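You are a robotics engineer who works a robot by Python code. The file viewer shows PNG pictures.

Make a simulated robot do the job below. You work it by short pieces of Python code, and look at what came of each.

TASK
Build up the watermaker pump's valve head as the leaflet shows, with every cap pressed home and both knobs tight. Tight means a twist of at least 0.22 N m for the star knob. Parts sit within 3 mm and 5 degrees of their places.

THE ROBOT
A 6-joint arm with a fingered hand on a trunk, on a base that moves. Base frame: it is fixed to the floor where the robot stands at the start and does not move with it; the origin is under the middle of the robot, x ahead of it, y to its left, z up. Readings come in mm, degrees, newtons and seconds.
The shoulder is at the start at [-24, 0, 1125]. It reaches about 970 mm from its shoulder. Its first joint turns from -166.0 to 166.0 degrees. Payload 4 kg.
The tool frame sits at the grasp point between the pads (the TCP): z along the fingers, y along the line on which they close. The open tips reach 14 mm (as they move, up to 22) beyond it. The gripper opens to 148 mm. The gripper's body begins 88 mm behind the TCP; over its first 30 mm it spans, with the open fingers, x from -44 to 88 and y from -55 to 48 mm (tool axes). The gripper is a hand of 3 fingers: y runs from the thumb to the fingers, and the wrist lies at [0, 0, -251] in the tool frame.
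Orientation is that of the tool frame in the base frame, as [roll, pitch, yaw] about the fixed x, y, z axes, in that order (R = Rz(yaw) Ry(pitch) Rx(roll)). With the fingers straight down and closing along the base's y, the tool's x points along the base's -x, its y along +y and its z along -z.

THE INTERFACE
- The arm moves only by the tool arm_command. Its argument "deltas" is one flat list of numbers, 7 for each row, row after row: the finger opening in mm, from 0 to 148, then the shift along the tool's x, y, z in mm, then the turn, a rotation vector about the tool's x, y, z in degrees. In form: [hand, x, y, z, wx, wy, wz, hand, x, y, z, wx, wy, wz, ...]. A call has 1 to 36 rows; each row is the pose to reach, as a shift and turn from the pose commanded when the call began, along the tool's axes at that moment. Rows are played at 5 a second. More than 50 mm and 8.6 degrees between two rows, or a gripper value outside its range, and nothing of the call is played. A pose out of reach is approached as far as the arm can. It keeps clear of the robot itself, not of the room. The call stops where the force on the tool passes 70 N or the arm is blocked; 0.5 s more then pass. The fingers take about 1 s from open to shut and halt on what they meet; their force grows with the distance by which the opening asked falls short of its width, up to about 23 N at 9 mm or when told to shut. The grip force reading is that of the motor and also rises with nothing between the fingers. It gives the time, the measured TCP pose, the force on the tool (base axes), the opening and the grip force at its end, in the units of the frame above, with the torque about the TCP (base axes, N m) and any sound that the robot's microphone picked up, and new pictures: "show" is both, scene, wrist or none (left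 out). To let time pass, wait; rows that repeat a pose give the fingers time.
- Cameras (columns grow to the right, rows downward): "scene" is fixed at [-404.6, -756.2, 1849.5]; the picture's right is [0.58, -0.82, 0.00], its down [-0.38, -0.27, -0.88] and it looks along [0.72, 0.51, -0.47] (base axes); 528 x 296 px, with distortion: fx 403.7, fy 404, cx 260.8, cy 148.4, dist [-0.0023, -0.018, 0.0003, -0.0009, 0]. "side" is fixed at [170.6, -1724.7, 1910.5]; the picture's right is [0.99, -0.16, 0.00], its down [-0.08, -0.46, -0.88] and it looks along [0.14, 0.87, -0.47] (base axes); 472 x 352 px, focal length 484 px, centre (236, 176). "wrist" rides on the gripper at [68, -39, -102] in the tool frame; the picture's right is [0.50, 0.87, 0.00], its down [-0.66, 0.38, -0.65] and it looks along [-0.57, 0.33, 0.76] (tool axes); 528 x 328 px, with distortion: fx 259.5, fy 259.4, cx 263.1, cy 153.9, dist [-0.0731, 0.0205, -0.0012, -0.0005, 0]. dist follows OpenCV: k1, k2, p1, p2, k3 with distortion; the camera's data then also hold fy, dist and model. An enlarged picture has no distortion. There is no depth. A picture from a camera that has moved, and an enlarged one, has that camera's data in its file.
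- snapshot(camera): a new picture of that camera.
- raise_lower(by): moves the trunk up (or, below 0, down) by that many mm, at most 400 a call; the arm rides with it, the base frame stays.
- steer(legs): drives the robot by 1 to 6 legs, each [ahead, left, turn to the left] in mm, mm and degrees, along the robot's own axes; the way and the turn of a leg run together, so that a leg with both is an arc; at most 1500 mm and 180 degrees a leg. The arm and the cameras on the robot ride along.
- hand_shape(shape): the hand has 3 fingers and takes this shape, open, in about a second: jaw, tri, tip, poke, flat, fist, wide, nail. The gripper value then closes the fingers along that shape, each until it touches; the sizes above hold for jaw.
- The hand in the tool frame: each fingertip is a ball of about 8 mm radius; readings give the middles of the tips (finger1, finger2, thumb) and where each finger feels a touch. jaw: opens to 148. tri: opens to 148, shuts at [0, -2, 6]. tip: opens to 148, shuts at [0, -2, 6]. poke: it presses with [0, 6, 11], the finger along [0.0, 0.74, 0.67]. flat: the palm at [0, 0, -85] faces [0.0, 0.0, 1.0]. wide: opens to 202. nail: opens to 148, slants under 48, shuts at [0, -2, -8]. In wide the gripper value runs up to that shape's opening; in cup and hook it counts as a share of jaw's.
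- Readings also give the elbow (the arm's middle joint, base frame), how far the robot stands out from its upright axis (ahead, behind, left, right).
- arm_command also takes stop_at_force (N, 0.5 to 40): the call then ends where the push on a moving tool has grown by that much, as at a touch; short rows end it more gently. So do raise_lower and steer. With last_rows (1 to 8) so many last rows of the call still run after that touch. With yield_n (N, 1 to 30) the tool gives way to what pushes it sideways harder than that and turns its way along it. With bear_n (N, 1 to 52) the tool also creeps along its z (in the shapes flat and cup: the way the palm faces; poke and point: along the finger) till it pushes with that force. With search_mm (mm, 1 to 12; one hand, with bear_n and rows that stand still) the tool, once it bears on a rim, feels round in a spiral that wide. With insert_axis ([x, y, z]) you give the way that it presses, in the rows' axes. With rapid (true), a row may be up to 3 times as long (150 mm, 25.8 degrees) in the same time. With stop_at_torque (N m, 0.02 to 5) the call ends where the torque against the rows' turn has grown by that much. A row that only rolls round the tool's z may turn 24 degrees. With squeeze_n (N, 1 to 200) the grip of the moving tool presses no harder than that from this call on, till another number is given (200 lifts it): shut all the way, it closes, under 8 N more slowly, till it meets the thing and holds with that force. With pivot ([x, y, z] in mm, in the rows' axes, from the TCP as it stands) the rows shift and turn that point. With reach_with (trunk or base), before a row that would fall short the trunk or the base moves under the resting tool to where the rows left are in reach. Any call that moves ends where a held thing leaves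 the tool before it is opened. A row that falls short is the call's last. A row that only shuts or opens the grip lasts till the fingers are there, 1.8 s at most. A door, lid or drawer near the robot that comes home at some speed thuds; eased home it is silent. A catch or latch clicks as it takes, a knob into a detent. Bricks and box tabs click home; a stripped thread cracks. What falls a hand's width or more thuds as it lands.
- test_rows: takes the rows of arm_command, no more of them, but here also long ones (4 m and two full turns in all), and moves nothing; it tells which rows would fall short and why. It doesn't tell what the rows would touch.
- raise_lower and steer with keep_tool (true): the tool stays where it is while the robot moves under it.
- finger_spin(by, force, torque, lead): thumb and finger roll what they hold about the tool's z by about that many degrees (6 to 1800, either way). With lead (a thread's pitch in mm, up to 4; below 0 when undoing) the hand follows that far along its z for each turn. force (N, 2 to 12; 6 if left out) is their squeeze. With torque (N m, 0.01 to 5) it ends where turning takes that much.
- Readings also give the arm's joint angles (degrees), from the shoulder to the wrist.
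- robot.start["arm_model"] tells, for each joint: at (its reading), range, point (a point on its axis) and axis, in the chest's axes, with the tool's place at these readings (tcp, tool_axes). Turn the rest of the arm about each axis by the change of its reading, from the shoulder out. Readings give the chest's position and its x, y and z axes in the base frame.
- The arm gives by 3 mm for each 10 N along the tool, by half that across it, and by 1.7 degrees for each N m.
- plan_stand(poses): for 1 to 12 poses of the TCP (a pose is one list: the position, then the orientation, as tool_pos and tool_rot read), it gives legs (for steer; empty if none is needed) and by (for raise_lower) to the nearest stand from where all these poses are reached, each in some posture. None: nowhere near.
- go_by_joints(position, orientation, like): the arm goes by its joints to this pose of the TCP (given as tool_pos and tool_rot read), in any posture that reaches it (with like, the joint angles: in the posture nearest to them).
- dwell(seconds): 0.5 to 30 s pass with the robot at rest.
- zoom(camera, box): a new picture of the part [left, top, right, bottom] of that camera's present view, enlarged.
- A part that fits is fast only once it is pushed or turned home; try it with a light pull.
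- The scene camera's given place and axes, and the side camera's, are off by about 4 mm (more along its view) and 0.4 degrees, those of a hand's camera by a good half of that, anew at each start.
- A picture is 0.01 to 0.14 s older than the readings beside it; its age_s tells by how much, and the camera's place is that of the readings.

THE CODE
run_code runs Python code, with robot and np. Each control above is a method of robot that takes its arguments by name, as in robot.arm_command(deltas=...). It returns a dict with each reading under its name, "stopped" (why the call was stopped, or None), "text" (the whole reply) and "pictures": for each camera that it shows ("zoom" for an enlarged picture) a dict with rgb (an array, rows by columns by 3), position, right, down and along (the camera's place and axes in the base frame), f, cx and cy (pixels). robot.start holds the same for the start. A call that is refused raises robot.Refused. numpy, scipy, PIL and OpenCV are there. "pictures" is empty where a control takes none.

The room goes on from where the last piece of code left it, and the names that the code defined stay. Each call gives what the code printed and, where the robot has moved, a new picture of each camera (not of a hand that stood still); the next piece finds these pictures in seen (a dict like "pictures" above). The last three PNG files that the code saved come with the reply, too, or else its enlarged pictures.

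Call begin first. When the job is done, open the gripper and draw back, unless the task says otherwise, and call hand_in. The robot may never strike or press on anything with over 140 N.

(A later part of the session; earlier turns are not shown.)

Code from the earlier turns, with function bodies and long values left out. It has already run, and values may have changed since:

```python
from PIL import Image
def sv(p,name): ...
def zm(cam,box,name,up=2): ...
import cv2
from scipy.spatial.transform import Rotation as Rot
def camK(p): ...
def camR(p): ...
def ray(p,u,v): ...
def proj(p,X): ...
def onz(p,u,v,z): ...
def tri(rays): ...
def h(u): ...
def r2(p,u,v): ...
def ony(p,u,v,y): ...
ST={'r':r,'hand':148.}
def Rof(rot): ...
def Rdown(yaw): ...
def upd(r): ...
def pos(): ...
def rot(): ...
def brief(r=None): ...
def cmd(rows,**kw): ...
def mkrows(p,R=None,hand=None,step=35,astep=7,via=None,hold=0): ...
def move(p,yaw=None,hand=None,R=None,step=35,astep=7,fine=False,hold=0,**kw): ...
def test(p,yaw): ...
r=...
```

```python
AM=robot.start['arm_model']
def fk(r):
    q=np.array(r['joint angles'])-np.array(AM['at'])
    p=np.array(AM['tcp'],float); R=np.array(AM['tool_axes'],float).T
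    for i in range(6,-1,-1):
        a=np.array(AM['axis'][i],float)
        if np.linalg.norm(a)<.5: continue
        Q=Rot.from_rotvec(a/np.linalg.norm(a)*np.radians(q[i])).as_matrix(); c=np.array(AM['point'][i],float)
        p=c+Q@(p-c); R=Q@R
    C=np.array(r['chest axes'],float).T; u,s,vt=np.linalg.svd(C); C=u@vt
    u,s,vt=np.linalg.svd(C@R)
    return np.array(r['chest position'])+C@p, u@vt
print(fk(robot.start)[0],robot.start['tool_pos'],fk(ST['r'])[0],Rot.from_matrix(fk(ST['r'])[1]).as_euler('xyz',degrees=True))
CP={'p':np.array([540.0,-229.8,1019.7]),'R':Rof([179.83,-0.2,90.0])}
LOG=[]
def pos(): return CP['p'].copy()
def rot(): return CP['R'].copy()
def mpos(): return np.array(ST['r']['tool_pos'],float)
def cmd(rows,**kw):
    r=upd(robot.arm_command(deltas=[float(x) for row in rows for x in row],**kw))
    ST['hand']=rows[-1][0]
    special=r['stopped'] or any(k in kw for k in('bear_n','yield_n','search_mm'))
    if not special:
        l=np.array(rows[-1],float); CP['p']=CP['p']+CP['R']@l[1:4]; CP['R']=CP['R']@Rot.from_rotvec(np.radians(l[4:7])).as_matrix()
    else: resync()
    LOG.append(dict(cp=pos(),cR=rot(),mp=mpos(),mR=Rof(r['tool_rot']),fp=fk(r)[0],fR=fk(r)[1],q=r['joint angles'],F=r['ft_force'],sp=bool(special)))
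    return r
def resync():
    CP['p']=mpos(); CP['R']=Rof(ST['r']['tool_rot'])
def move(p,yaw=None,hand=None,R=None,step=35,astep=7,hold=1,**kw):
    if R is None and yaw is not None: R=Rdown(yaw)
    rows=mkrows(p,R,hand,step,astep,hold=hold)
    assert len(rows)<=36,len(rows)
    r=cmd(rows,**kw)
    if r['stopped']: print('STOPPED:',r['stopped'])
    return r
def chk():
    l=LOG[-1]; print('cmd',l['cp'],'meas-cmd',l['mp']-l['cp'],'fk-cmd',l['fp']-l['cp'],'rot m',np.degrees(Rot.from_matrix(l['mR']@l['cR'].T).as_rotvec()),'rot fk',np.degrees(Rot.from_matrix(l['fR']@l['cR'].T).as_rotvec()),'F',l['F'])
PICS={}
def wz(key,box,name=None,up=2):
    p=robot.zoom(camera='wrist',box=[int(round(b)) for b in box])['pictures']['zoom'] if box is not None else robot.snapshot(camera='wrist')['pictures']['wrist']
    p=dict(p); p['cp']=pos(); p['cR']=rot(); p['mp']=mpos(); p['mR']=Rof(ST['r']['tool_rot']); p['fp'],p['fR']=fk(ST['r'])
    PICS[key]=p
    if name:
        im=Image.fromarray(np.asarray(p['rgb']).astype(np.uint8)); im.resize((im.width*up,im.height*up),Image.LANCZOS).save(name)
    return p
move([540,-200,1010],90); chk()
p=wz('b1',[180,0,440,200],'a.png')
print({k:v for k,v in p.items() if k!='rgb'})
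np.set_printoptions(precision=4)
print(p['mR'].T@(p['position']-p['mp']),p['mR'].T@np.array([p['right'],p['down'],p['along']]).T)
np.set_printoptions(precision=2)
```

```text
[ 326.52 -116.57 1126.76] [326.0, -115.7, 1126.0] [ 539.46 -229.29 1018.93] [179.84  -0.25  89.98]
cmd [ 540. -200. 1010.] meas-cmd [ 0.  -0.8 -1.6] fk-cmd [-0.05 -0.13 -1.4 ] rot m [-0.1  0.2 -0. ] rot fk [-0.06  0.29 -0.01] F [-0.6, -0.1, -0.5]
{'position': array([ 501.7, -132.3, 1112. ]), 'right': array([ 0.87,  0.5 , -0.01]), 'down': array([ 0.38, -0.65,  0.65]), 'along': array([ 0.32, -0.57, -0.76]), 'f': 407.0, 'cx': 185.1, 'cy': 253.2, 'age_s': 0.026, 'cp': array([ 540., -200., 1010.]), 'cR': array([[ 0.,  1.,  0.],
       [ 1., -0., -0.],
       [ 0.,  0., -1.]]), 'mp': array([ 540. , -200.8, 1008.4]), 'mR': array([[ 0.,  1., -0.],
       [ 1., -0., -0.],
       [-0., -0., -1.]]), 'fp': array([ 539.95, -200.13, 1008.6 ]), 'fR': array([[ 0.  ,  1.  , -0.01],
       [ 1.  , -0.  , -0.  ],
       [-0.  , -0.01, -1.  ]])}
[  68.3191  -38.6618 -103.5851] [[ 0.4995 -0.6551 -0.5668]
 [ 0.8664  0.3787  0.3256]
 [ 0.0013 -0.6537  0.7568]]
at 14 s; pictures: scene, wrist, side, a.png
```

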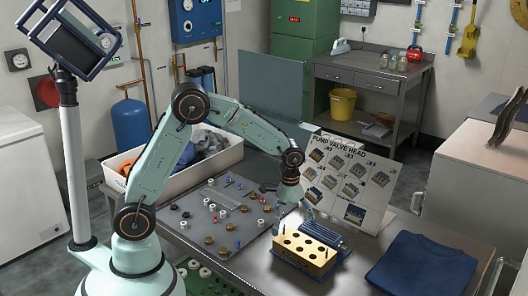

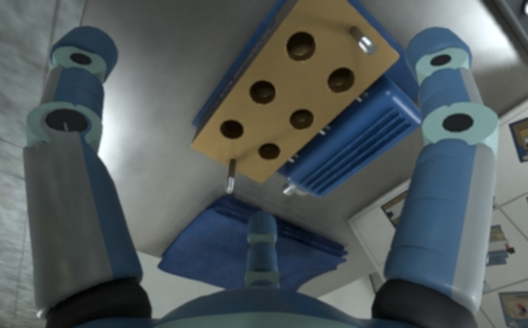

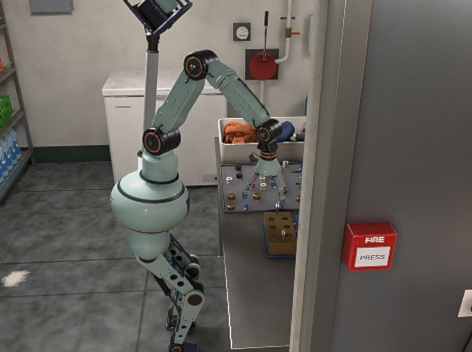

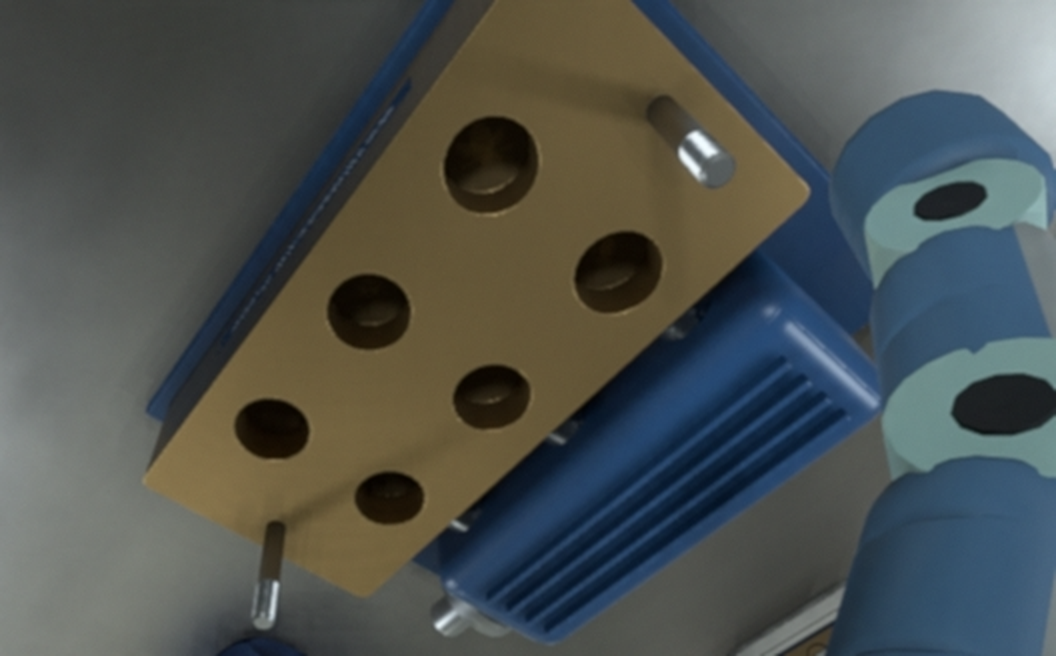

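```python
CAMP=np.array([68.,-39,-102])
BC=np.array([579,-250,889.])
def viewpose(target,yaw,z,back):
    a=np.radians(yaw-150); return np.array([target[0]-back*np.cos(a),target[1]-back*np.sin(a),z])
def boxaround(pts,margin=12):
    p=robot.snapshot(camera='wrist')['pictures']['wrist']
    uv=proj(p,pts); lo=uv.min(0)-margin; hi=uv.max(0)+margin
    return [max(0,lo[0]),max(0,lo[1]),min(528,hi[0]),min(328,hi[1])]
H0={'bl':[610.5,-198.7],'bm':[604.9,-252.2],'br':[598,-308.5],'fl':[559.7,-192.6],'fm':[553.3,-246.8],'fr':[546.2,-302.1]}
HP=np.array([[*v,889] for v in H0.values()]+[[589.6,-157.6,935],[568.5,-342.4,935]])
for i,(yaw,z,back) in enumerate([(135,1010,50),(180,1000,40),(90,980,30),(45,1010,50),(0,1000,40),(-45,1010,40),(-90,1010,30)]):
    move(viewpose(BC,yaw,z,back),yaw,hold=2); chk()
    p=wz('b%d'%(i+2),boxaround(HP),['a.png','b.png','c.png'][i%3])
    print('   cam in cmd',p['cR'].T@(p['position']-p['cp']),'in meas',p['mR'].T@(p['position']-p['mp']),'in fk',p['fR'].T@(p['position']-p['fp']))
```

```text
cmd [ 530.7  -237.06 1010.  ] meas-cmd [-1.5   1.46 -0.2 ] fk-cmd [ 0.29  1.62 -2.43] rot m [ 0.07  0.21 -0.1 ] rot fk [ 0.2   0.18 -0.12] F [-0.1, -0.4, -0.3]
   cam in cmd [  68.14  -37.65 -101.5 ] in meas [  66.33  -37.91 -101.4 ] in fk [  67.6   -39.12 -103.62]
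cmd [ 544.36 -270.   1000.  ] meas-cmd [-0.96  0.9  -0.6 ] fk-cmd [-0.62  0.7  -1.61] rot m [ 0.   0.2 -0.1] rot fk [ 0.04  0.15 -0.09] F [0.0, 0.0, -0.7]
   cam in cmd [  67.96  -38.8  -102.4 ] in meas [  67.29  -39.82 -102.77] in fk [  67.56  -39.53 -103.86]
cmd [ 564.   -224.02  980.  ] meas-cmd [-0.3   0.42  0.6 ] fk-cmd [-0.91  1.62 -1.33] rot m [ 0.   0.3 -0.2] rot fk [-0.06  0.41 -0.1 ] F [-0.3, -0.5, 0.2]
   cam in cmd [  68.52  -38.6  -101.9 ] in meas [  67.97  -39.07 -101.1 ] in fk [  66.74  -38.54 -103.02]
cmd [ 591.94 -201.7  1010.  ] meas-cmd [-0.94 -0.2  -0.2 ] fk-cmd [-0.06  0.39 -1.28] rot m [ 0.    0.14 -0.  ] rot fk [ 0.08  0.19 -0.  ] F [0.5, -0.4, 0.0]
   cam in cmd [  69.13  -39.06 -102.1 ] in meas [  69.75  -38.72 -102.35] in fk [  68.76  -39.1  -103.34]
cmd [ 613.64 -230.   1000.  ] meas-cmd [-1.14  0.4  -0.4 ] fk-cmd [ 0.06  0.38 -1.36] rot m [0.1 0.2 0.1] rot fk [0.06 0.12 0.08] F [-0.4, -0.1, -0.1]
   cam in cmd [  69.56  -40.2  -101.4 ] in meas [  70.41  -39.85 -101.98] in fk [  69.35  -39.83 -102.85]
cmd [ 617.64 -260.35 1010.  ] meas-cmd [-1.04  0.55  0.6 ] fk-cmd [-0.21  0.61 -1.82] rot m [ 0.07 -0.07 -0.1 ] rot fk [ 0.1  -0.04 -0.1 ] F [-1.0, 0.7, -0.9]
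   cam in cmd [  68.46  -40.67 -102.4 ] in meas [  69.51  -41.31 -101.73] in fk [  68.89  -40.69 -104.2 ]
cmd [ 594.   -275.98 1010.  ] meas-cmd [-0.6  -0.52  0.9 ] fk-cmd [-0.98  0.44 -1.44] rot m [0.1 0.1 0. ] rot fk [ 0.09  0.15 -0.08] F [0.5, 0.1, 0.0]
   cam in cmd [  67.12  -39.8  -102.  ] in meas [  66.42  -40.22 -101.29] in fk [  67.34  -40.59 -103.65]
at 31 s; pictures: scene, wrist, side, b.png, c.png, a.png
```

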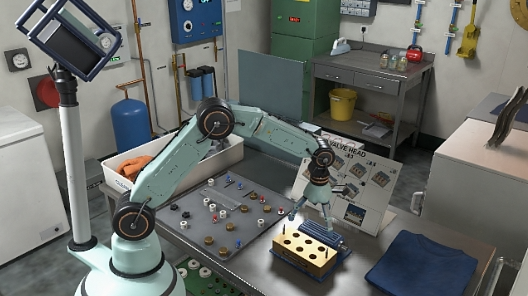

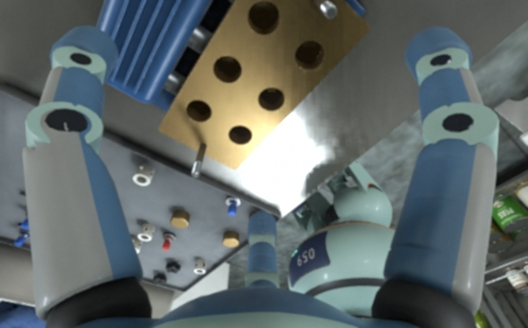

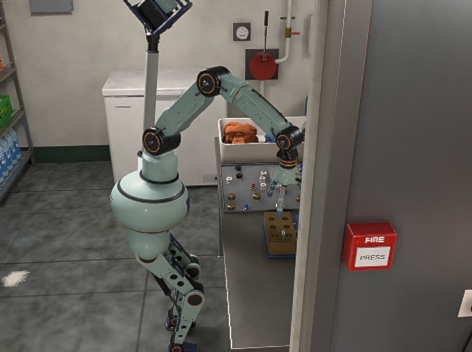

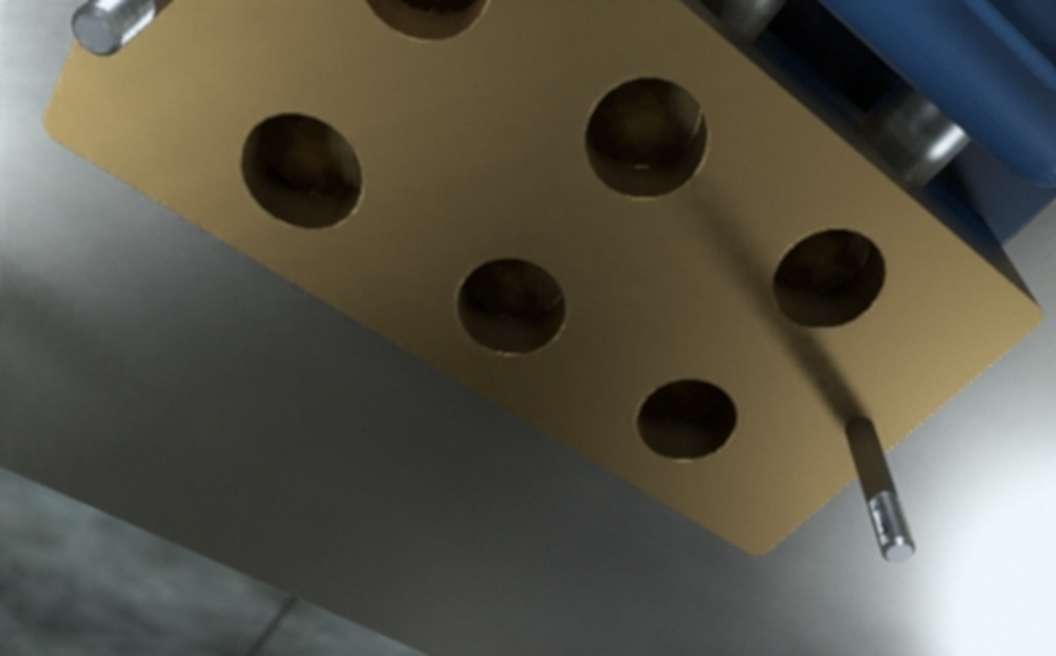

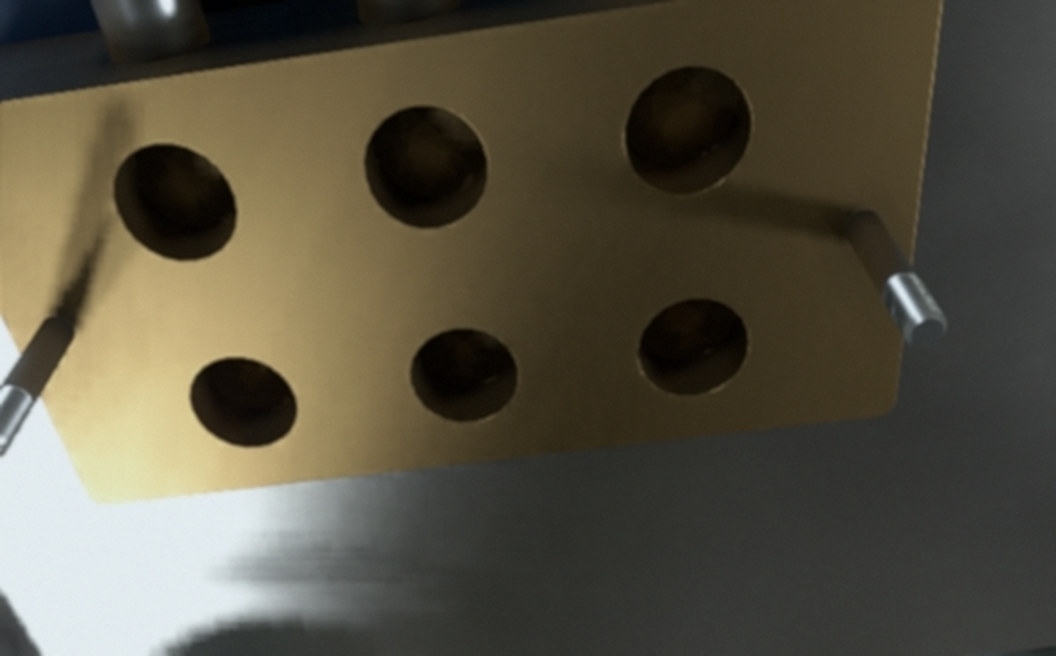

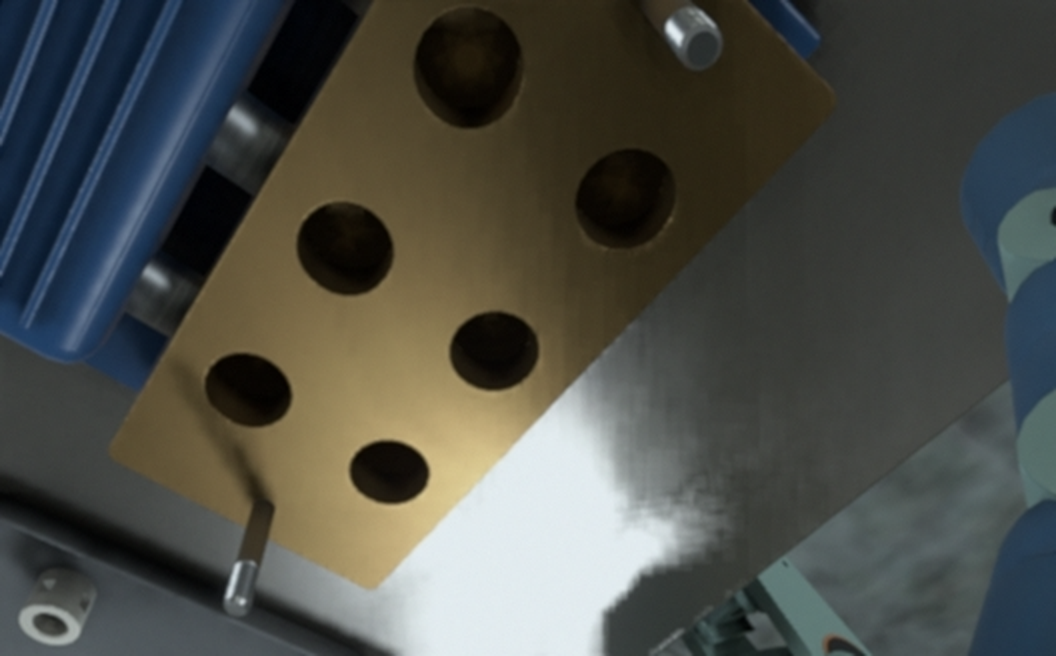

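```python
from scipy.ndimage import map_coordinates, gaussian_filter
from scipy.optimize import least_squares
def circ(c,r,n=48):
    a=np.linspace(0,2*np.pi,n,endpoint=False); return np.c_[c[0]+r*np.cos(a),c[1]+r*np.sin(a),np.full(n,c[2])]
def blob_rim(p,c,r=12.5):
    img=np.asarray(p['rgb']).astype(float); g=gaussian_filter(img[...,0]+img[...,1],0.7)
    uv=proj(p,circ(c,r)); c0=proj(p,c)[0]; Hh,W=g.shape
    out=None
    for it in range(3):
        pts=[]
        for q in uv:
            s=np.linspace(0.55,1.45,91) if it==0 else np.linspace(0.8,1.2,61)
            L=c0+np.outer(s,q-c0)
            if L.min()<1 or L[:,0].max()>W-2 or L[:,1].max()>Hh-2: continue
            v=map_coordinates(g,[L[:,1],L[:,0]],order=1); dv=gaussian_filter(np.gradient(v),1.5); k=np.argmax(dv[2:-2])+2
            pts.append(L[k])
        if len(pts)<30: return None
        pts=np.array(pts,np.float32)
        keep=np.ones(len(pts),bool)
        for j in range(3):
            (ex,ey),(A,B),th=cv2.fitEllipse(pts[keep]); t=np.radians(th); M=np.array([[np.cos(t),np.sin(t)],[-np.sin(t),np.cos(t)]])
            e=(np.linalg.norm(((pts-[ex,ey])@M.T)/[A/2,B/2],axis=1)-1)*(A+B)/4
            keep=np.abs(e)<max(0.5,np.percentile(np.abs(e),75))
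        a=np.linspace(0,2*np.pi,48,endpoint=False); uv=np.c_[A/2*np.cos(a),B/2*np.sin(a)]@M+[ex,ey]; c0=np.array([ex,ey])
    return pts[keep]
names=list(H0)
OBS=[]
for k in ['b%d'%i for i in range(1,9)]:
    p=PICS[k]
    for j,n in enumerate(names):
        pts=blob_rim(p,[*H0[n],889])
        if pts is not None: OBS.append((k,j,pts))
print(len(OBS))
def camcor(p,x,src='pic'):
    q=dict(p); R=camR(p); P=np.array(p['position'],float)
    q['position']=P+R@x[:3]; R2=R@Rot.from_rotvec(np.radians(x[3:6])).as_matrix()
    q['right'],q['down'],q['along']=R2.T
    return q
def backp(p,pts,z):
    pts=np.asarray(pts,float)
    if p.get('dist') is not None: xy=cv2.undistortPoints(pts[:,None,:],camK(p),np.array(p['dist'],float))[:,0]
    else: xy=(pts-[p['cx'],p['cy']])/p['f']
    d=np.c_[xy,np.ones(len(xy))]@camR(p).T; o=np.array(p['position'],float)
    return o+d*((z-o[2])/d[:,2])[:,None]
def res(x):
    out=[]
    for k,j,pts in OBS:
        X=backp(camcor(PICS[k],x[:6]),pts,x[6]); out.append(np.linalg.norm(X[:,:2]-x[8+2*j:10+2*j],axis=1)-x[7])
    out.append(x[:3]/2.5*1.0); out.append(x[3:6]/0.25*1.0)
    return np.concatenate(out)
x0=np.r_[np.zeros(6),889,12.5,np.array(list(H0.values())).ravel()]
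s=least_squares(res,x0,loss='soft_l1',f_scale=0.5); x=s.x
print(x[:8],x[8:].reshape(-1,2),np.std(res(x)))
def fitc(X,r=None):
    c=X[:,:2].mean(0); f=least_squares(lambda y:np.linalg.norm(X[:,:2]-y[:2],axis=1)-(y[2] if r is None else r),[*c,10],loss='soft_l1',f_scale=.3); return f.x
for k in ['b%d'%i for i in range(1,9)]:
    print(k,[np.round(fitc(backp(camcor(PICS[k],x[:6]),pts,x[6]))-[*x[8+2*j:10+2*j],x[7]],1).tolist() for kk,j,pts in OBS if kk==k])
```

```text
47
[ -1.76  40.81   0.52  -1.3    0.01   2.3  980.28  12.13] [[ 602.45 -211.39]
 [ 596.08 -248.88]
 [ 588.92 -289.6 ]
 [ 566.92 -206.1 ]
 [ 560.32 -244.56]
 [ 553.5  -283.86]] 2.7305419619851423
b1 [[-3.3, 2.5, 0.0], [-2.7, 3.8, 0.3], [-2.4, 0.3, 1.5], [-6.8, -0.6, -1.9], [-3.8, 1.3, 1.0], [-4.3, 2.0, 0.9]]
b2 [[1.5, 1.5, -0.7], [0.2, -1.5, 1.3], [-0.8, -1.1, 0.7], [-0.5, 2.3, -0.7], [-0.5, 1.4, 0.4], [-0.8, -2.3, -1.0]]
b3 [[3.8, 0.8, -3.1], [3.4, 0.2, -3.2], [1.8, 0.8, -0.6], [0.6, -1.2, 0.3], [0.4, -0.4, 0.1], [4.7, 0.4, -1.1]]
b4 [[-0.8, -2.8, 0.4], [2.2, 2.0, 0.0], [0.4, 3.2, -0.5], [0.1, -5.8, -2.7], [-0.3, -1.8, -1.0], [1.7, 2.6, 0.4]]
b5 [[0.7, -1.5, -0.9], [-1.7, -0.9, -0.7], [2.2, 0.5, -0.3], [1.1, -2.5, -0.1], [1.3, 0.7, -0.1], [-0.6, -2.2, -0.5]]
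b6 [[-0.5, -4.0, -0.2], [1.7, -2.3, -0.7], [1.0, -1.7, 0.4], [1.3, 0.8, -0.4], [0.7, -2.1, 1.0], [-0.9, -0.5, 1.9]]
b7 [[-0.0, 0.1, -1.0], [0.3, -2.0, 1.2], [2.0, -2.1, -0.8], [1.6, 2.0, -1.0], [1.0, -0.6, 0.7], [1.0, -0.4, 0.4]]
b8 [[0.1, 3.2, -0.6], [1.1, 1.2, -0.2], [-0.7, 3.3, 0.1], [-0.8, 2.8, 1.3], [-1.1, 1.2, -1.0]]
at 31 s; pictures: none, as the robot has not moved
```

```python
def overlay(p,curves,name=None,up=2,pts2=None):
    im=cv2.resize(np.asarray(p['rgb']).astype(np.uint8),None,fx=up,fy=up,interpolation=cv2.INTER_CUBIC)
    cols=[(255,0,0),(0,255,0),(0,200,255),(255,255,0)]
    for i,c in enumerate(curves):
        for q in proj(p,c):
            if np.all(np.abs(q)<5000): cv2.circle(im,(int(round((q[0]+.5)*up-.5)),int(round((q[1]+.5)*up-.5))),1,cols[0],-1)
    if pts2 is not None:
        for q in pts2: cv2.circle(im,(int(round((q[0]+.5)*up-.5)),int(round((q[1]+.5)*up-.5))),1,cols[1],-1)
    if name: Image.fromarray(im).save(name)
    return im
for k,nm in (('b1','a.png'),('b7','b.png')):
    overlay(PICS[k],[circ([*v,889],12.5) for v in H0.values()],nm,pts2=np.vstack([o[2] for o in OBS if o[0]==k]))
```

```text
at 31 s; pictures: a.png, b.png
```

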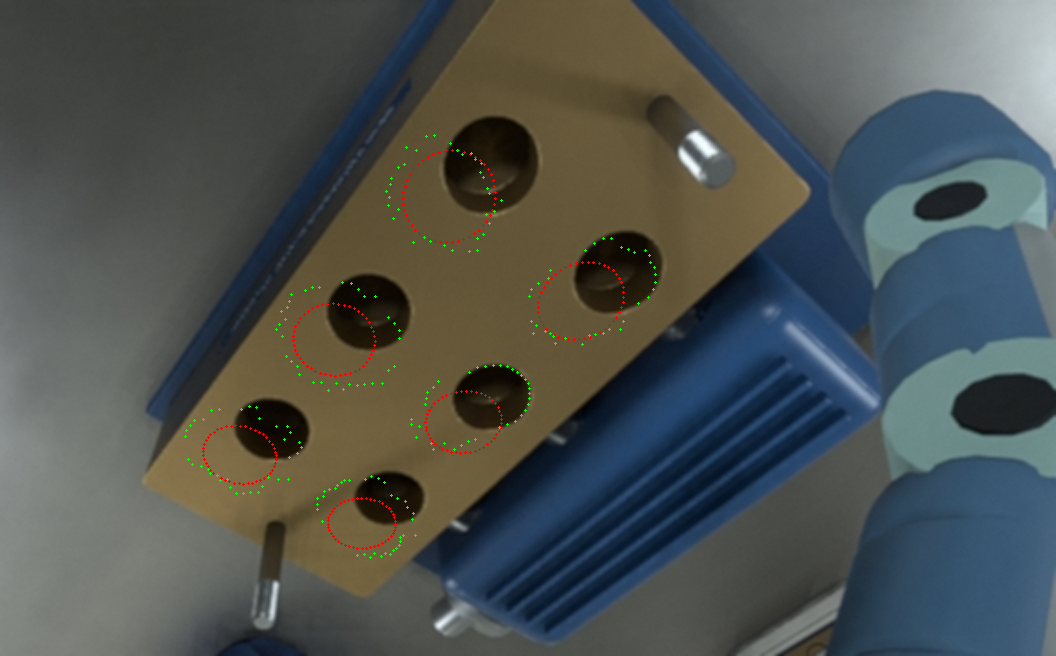

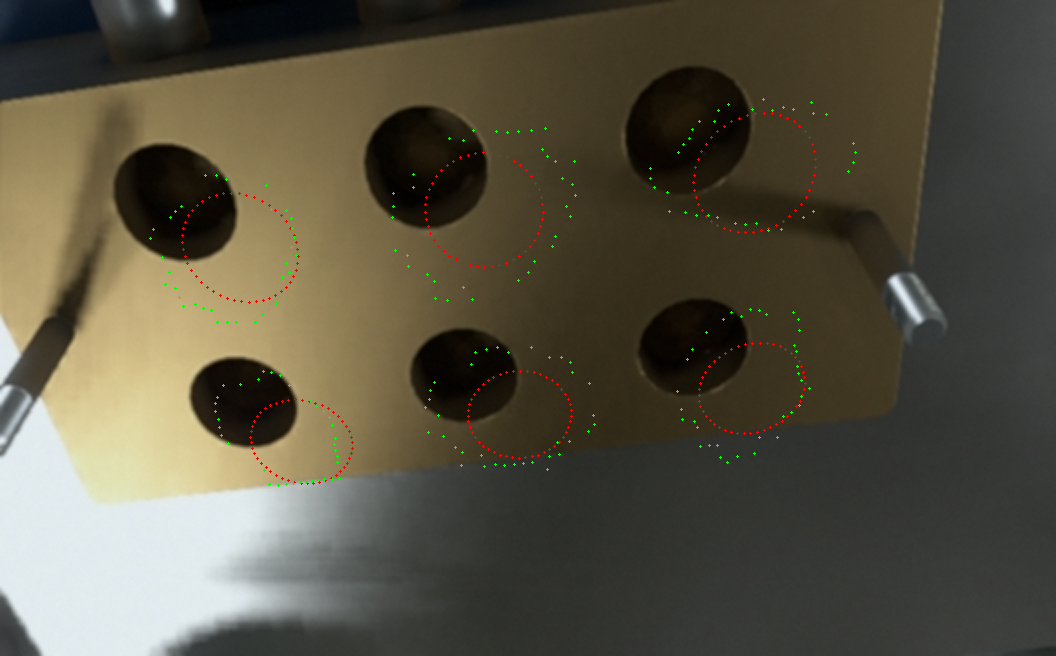

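```python
OBS=[]
for k in ['b%d'%i for i in range(1,9)]:
    p=PICS[k]; img=np.asarray(p['rgb']).astype(float); g=np.log(8+gaussian_filter(img[...,0],1))
    best=None
    for dx in range(-24,25,2):
        for dy in range(-24,25,2):
            a=np.vstack([circ([v[0]+dx,v[1]+dy,885],9,12) for v in H0.values()]); b=np.vstack([circ([v[0]+dx,v[1]+dy,885],16,12) for v in H0.values()])
            ua,ub=proj(p,a),proj(p,b)
            sc=np.mean(map_coordinates(g,[ub[:,1],ub[:,0]],order=1,mode='nearest')-map_coordinates(g,[ua[:,1],ua[:,0]],order=1,mode='nearest'))
            if best is None or sc>best[0]: best=(sc,dx,dy)
    print(k,best)
    for j,n in enumerate(names):
        pts=blob_rim(p,[H0[n][0]+best[1],H0[n][1]+best[2],885],13)
        if pts is not None: OBS.append((k,j,pts))
s=least_squares(res,x0,loss='soft_l1',f_scale=0.5); x=s.x
print(x[:8],x[8:].reshape(-1,2),np.std(res(x)))
for k in ['b%d'%i for i in range(1,9)]:
    print(k,[np.round(fitc(backp(camcor(PICS[k],x[:6]),pts,x[6]))-[*x[8+2*j:10+2*j],x[7]],1).tolist() for kk,j,pts in OBS if kk==k])
for k,nm in (('b1','a.png'),('b7','b.png')):
    overlay(camcor(PICS[k],x[:6]),[circ([*v,x[6]],x[7]) for v in x[8:].reshape(-1,2)],nm,pts2=np.vstack([o[2] for o in OBS if o[0]==k]))
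```

```text
b1 (np.float64(1.298903558762524), 4, 12)
b2 (np.float64(1.26350571503303), 4, 10)
b3 (np.float64(1.4094494350117748), 4, 8)
b4 (np.float64(1.2080325486503556), 4, 12)
b5 (np.float64(1.3716413288046356), 8, 14)
b6 (np.float64(1.162341099213451), 12, 12)
b7 (np.float64(1.4614994463189381), 12, 10)
b8 (np.float64(1.5076184705327818), 10, 8)
[  0.04  52.47 -63.84  -0.1    0.29  -0.18 960.07  13.18] [[ 620.28 -186.67]
 [ 613.62 -242.88]
 [ 606.93 -299.05]
 [ 568.24 -180.43]
 [ 561.52 -236.64]
 [ 554.81 -292.84]] 0.7765535418953534
b1 [[-0.1, 0.1, -0.1], [-0.1, 0.0, -0.2], [-0.1, -0.0, -0.2], [-0.0, -0.0, -0.1], [-0.1, 0.1, -0.1], [-0.1, 0.0, -0.2]]
b2 [[0.3, 0.1, 0.1], [0.2, 0.2, 0.0], [0.2, 0.1, -0.0], [0.1, 0.1, 0.1], [0.1, 0.1, 0.1], [0.1, 0.1, 0.1]]
b3 [[0.1, 0.1, 0.0], [-0.2, 0.0, 0.1], [-0.3, 0.0, 0.1], [-0.3, 0.1, 0.1], [-0.3, 0.1, 0.1], [-0.4, 0.1, 0.1]]
b4 [[0.0, -0.4, -0.0], [-0.0, -0.3, -0.1], [-0.1, -0.3, -0.1], [0.0, -0.3, -0.1], [-0.0, -0.3, -0.1]]
b5 [[-0.2, -0.1, -0.1], [-0.3, -0.0, -0.1], [-0.4, 0.0, -0.2], [-0.2, -0.1, -0.1], [-0.3, -0.1, -0.1], [-0.5, 0.1, -0.1]]
b6 [[0.8, -0.3, 0.1], [0.8, -0.4, 0.0], [0.8, -0.4, 0.1], [0.9, -0.4, 0.0], [0.7, -0.4, -0.0]]
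b7 [[0.1, 0.4, 0.2], [0.1, 0.3, 0.1], [0.2, 0.3, 0.1], [0.0, 0.4, 0.1], [0.1, 0.4, 0.1], [0.3, 0.2, -0.0]]
b8 [[-0.2, -0.1, -0.0], [-0.2, 0.0, 0.0], [-0.1, 0.2, 0.0], [-0.1, -0.1, -0.0], [-0.1, 0.1, 0.0], [0.1, 0.1, -0.0]]
at 31 s; pictures: a.png, b.png
```

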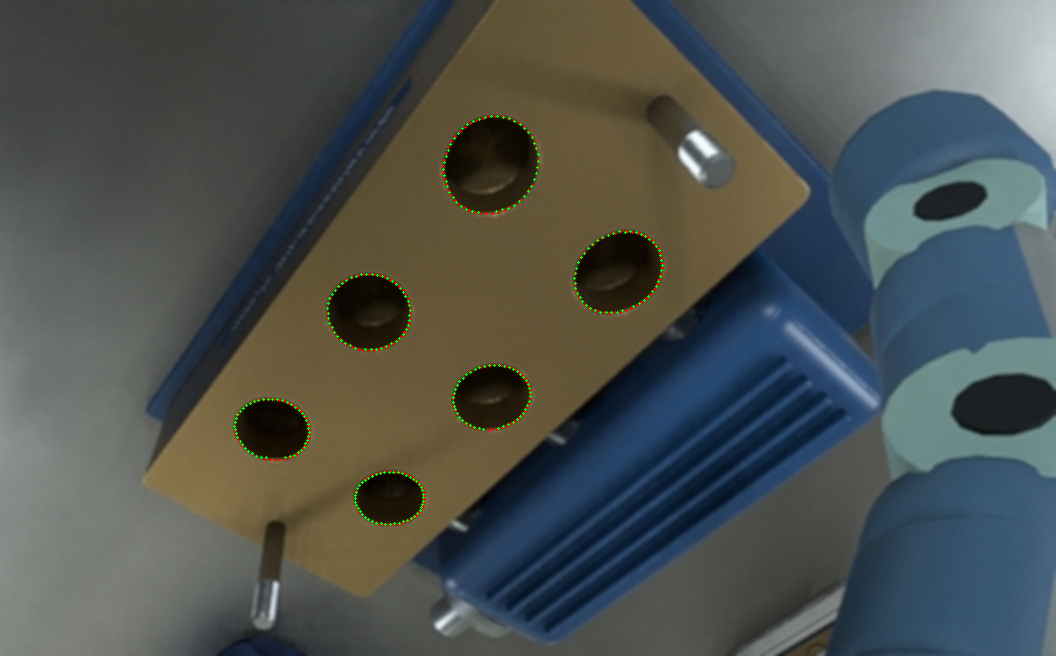

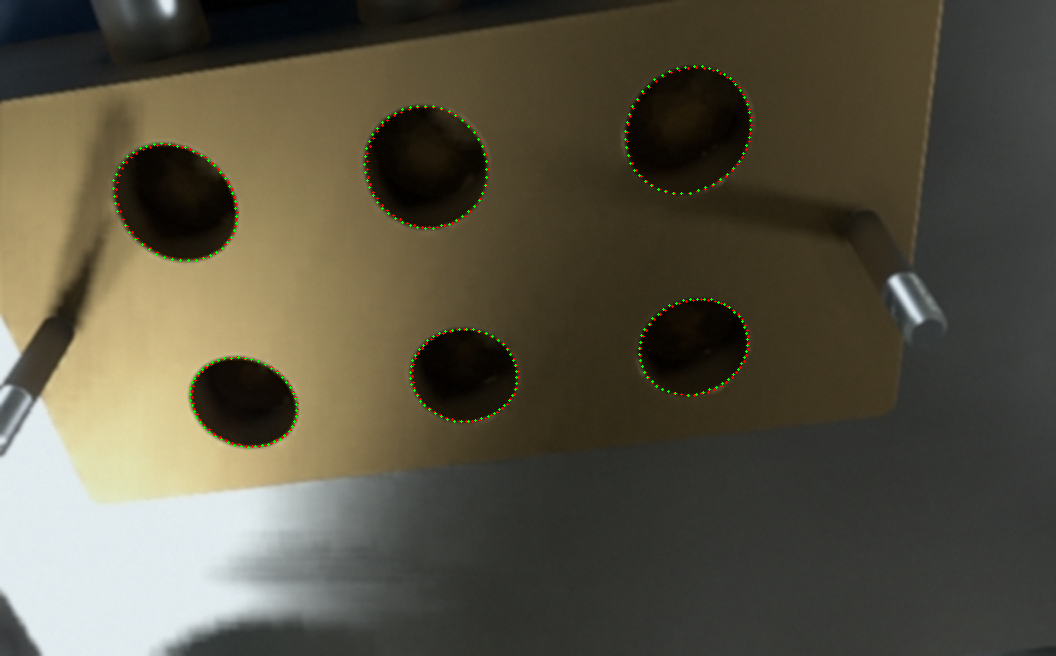

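```python
CAX=np.array([[0.4995,-0.6551,-0.5668],[0.8664,0.3787,0.3256],[0.0013,-0.6537,0.7568]]) # camera axes in tool frame (columns)
def full6(y): return np.r_[CAX.T@np.array([y[0],y[1],0]),y[2:5]]
def res2(y):
    out=[]; c=full6(y)
    for k,j,pts in OBS:
        X=backp(camcor(PICS[k],c),pts,y[5]); out.append(np.linalg.norm(X[:,:2]-y[7+2*j:9+2*j],axis=1)-y[6])
    out.append(y[:2]/2.5); out.append(y[2:5]/0.25)
    return np.concatenate(out)
y0=np.r_[np.zeros(5),878,13,x[8:]]
s=least_squares(res2,y0); y=s.x; print(y[:7],y[7:].reshape(-1,2),np.std(res2(y)))
CC=full6(y); ZB=y[5]; HOLE={n:y[7+2*j:9+2*j].copy() for j,n in enumerate(names)}
# which pose source is the most consistent?
for src in ('pic','c','m','f'):
    P2={}
    for k in ['b%d'%i for i in range(1,9)]:
        p=dict(PICS[k])
        if src!='pic':
            Rt=p[src+'R']; p['position']=p[src+'p']+Rt@CAMP; p['right'],p['down'],p['along']=(Rt@CAX).T
        P2[k]=p
    def res3(y):
        out=[]; c=full6(y)
        for k,j,pts in OBS:
            X=backp(camcor(P2[k],c),pts,y[5]); out.append(np.linalg.norm(X[:,:2]-y[7+2*j:9+2*j],axis=1)-y[6])
        out.append(y[:2]/2.5); out.append(y[2:5]/0.25)
        return np.concatenate(out)
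    s=least_squares(res3,y); print(src,s.x[:7],s.x[7:].reshape(-1,2).mean(0),np.std(res3(s.x)).round(3))
```

```text
[  1.55  -0.43  -0.06   0.24  -0.25 877.81  13.16] [[ 619.93 -186.72]
 [ 613.35 -242.83]
 [ 606.71 -298.9 ]
 [ 568.05 -180.51]
 [ 561.36 -236.65]
 [ 554.69 -292.74]] 0.3879200008405882
pic [  1.55  -0.43  -0.06   0.24  -0.25 877.81  13.16] [ 587.35 -239.72] 0.388
c [  2.81  -1.74  -0.4    0.17   0.5  878.71  13.19] [ 587.21 -240.6 ] 0.609
m [  0.15  -1.41  -0.77   0.38   0.5  886.6   12.79] [ 585.47 -240.29] 0.478
f [  0.56  -0.04   0.15   0.18  -0.07 876.71  13.09] [ 586.28 -239.74] 0.413
at 31 s; pictures: none, as the robot has not moved
```

```python
def W(key): return camcor(PICS[key],CC)
move([560,-100,1030],0); move([540,20,1000],150,hold=2); chk()
wz('t1',None); wz('t1a',[110,0,420,190],'a.png')
move([560,180,1000],150,hold=2); chk()
wz('t2',None); wz('t2a',[110,0,420,190],'b.png')
move([710,170,1000],150,hold=2); chk()
wz('t3',None); wz('t3a',[110,0,420,190],'c.png')
```

```text
cmd [ 540.   20. 1000.] meas-cmd [ 0.2 -0.5 -0.5] fk-cmd [ 0.15 -1.04  0.19] rot m [-0.35  0.2   0.  ] rot fk [-0.33  0.14  0.08] F [-0.3, 0.4, -0.4]
cmd [ 560.  180. 1000.] meas-cmd [-1.3  1.   2. ] fk-cmd [-0.93 -0.35  1.34] rot m [ 0.09 -0.05 -0.  ] rot fk [ 0.03  0.16 -0.05] F [-0.3, -0.4, 0.2]
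cmd [ 710.  170. 1000.] meas-cmd [ 0.8 -0.1 -1.2] fk-cmd [ 0.32 -1.15  0.03] rot m [ 0.09 -0.05 -0.  ] rot fk [ 0.03  0.15 -0.  ] F [0.1, 0.4, -1.5]
at 44 s; pictures: scene, wrist, side, a.png, b.png, c.png
```

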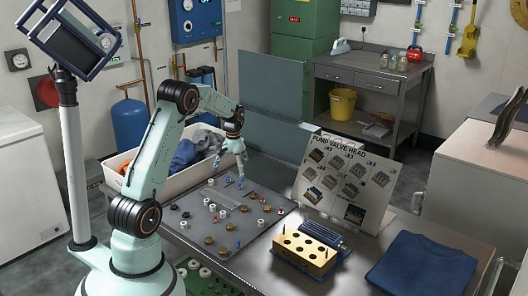

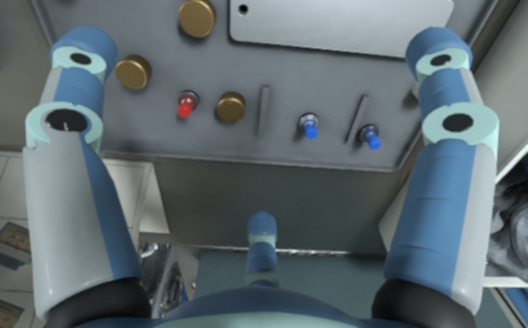

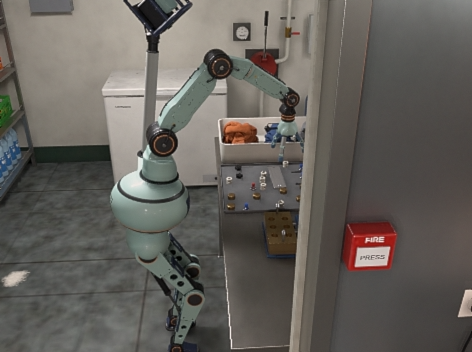

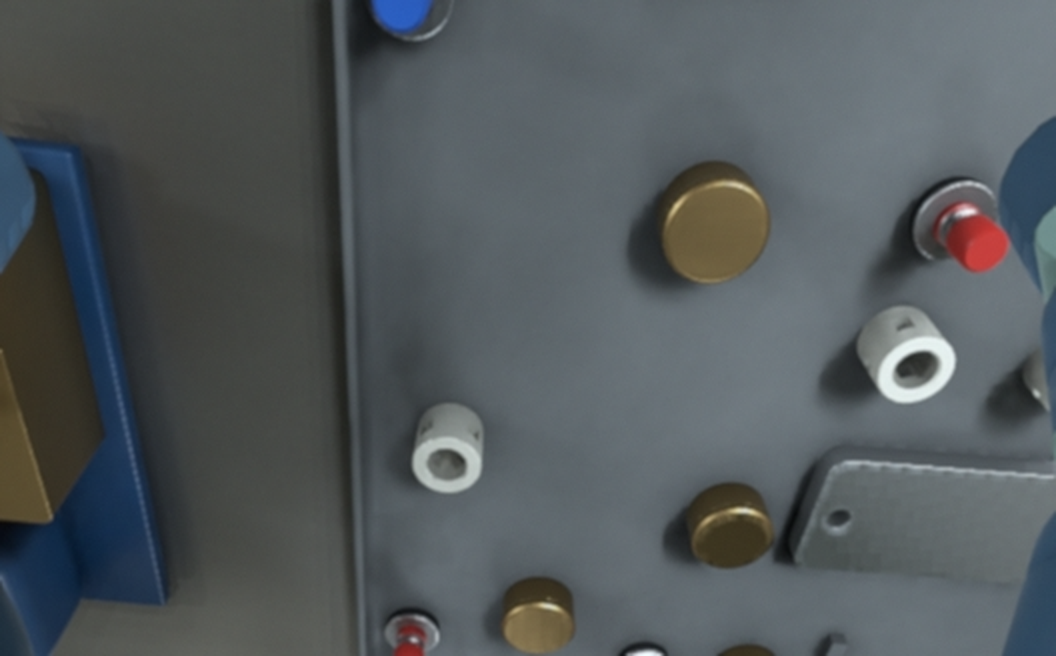

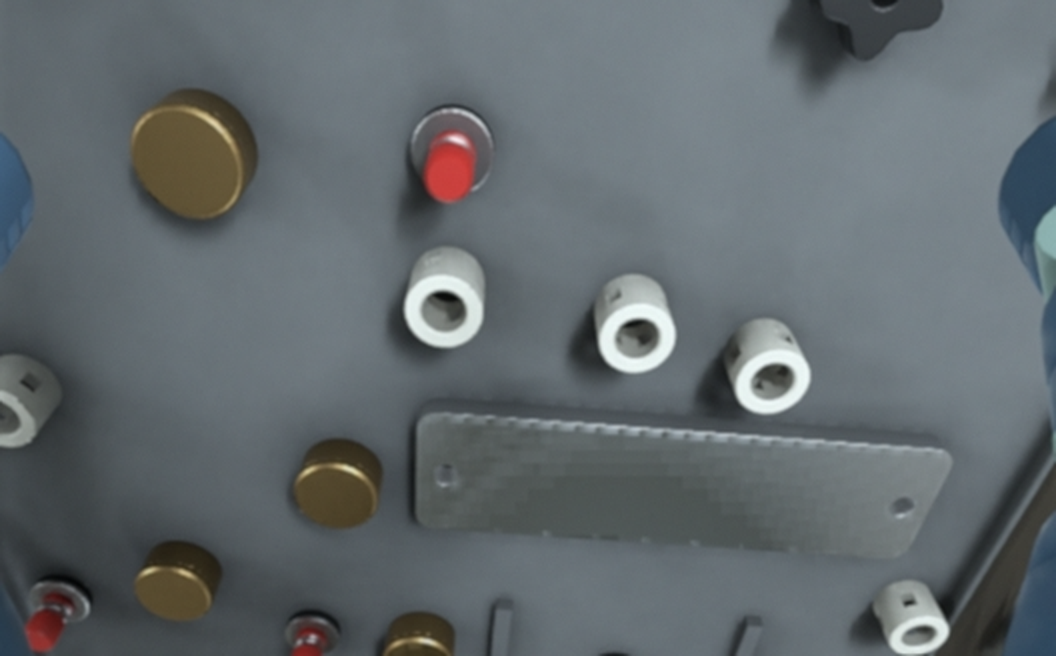

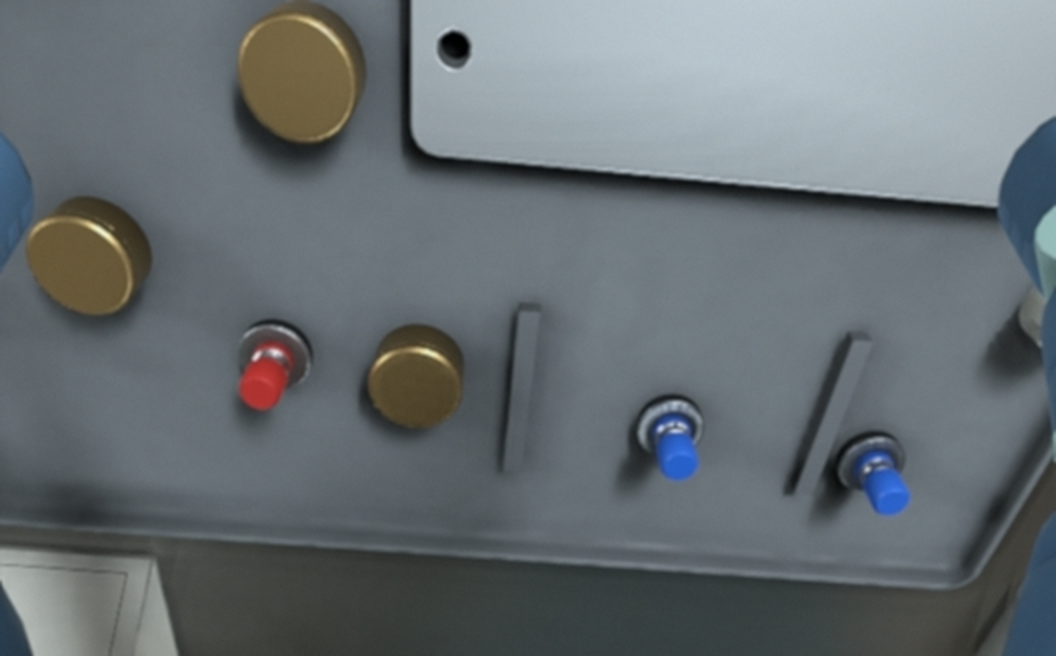

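```python
def rw(k,u,v): return ray(W(k),h(u),h(v))
for n,obs in {'capC':[('t1a',715,230),('t2a',188,162)],'red1':[('t1a',984,250),('t2a',449,181)],'cage3':[('t1a',916,369),('t2a',444,310)],
 'capD':[('t1a',731,537),('t2a',336,496),('t3a',297,78)],'capE':[('t1a',538,629),('t2a',174,592),('t3a',81,263)],'plh1':[('t1a',838,519),('t2a',446,476),('t3a',454,49)]}.items():
    print(n,tri([rw(*o) for o in obs]))
move([660,60,960],150,hold=2); chk()
def zpart(key,c,rad=22,name=None,hh=15):
    p=robot.snapshot(camera='wrist')['pictures']['wrist']; p=camcor(p,CC)
    pts=np.vstack([circ([c[0],c[1],c[2]-hh],rad,12),circ([c[0],c[1],c[2]+hh],rad,12)])
    uv=proj(p,pts); lo=uv.min(0); hi=uv.max(0)
    return wz(key,[max(0,lo[0]),max(0,lo[1]),min(528,hi[0]),min(328,hi[1])],name)
zpart('v1',[772,72,836],name='a.png'); zpart('c1',[680,97,830],name='b.png'); wz('t4a',[110,0,420,190],'c.png')
```

```text
capC (array([561.49,  81.71, 840.59]), [0.89, 0.89])
red1 (array([562.11, 160.5 , 853.42]), [1.11, 1.11])
cage3 (array([605.99, 156.21, 846.85]), [0.65, 0.65])
capD (array([690.69, 108.34, 838.52]), [1.48, 0.81, 0.73])
capE (array([744.88,  29.92, 839.84]), [0.71, 0.59, 0.56])
plh1 (array([684.24, 152.43, 833.66]), [1.21, 0.8, 0.56])
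cmd [660.  60. 960.] meas-cmd [ 0.2 -1.5 -0.3] fk-cmd [-0.12 -1.07 -0.69] rot m [ 0.17 -0.1   0.  ] rot fk [0.13 0.04 0.02] F [0.9, 0.6, -0.3]
at 46 s; pictures: scene, wrist, side, a.png, b.png, c.png
```

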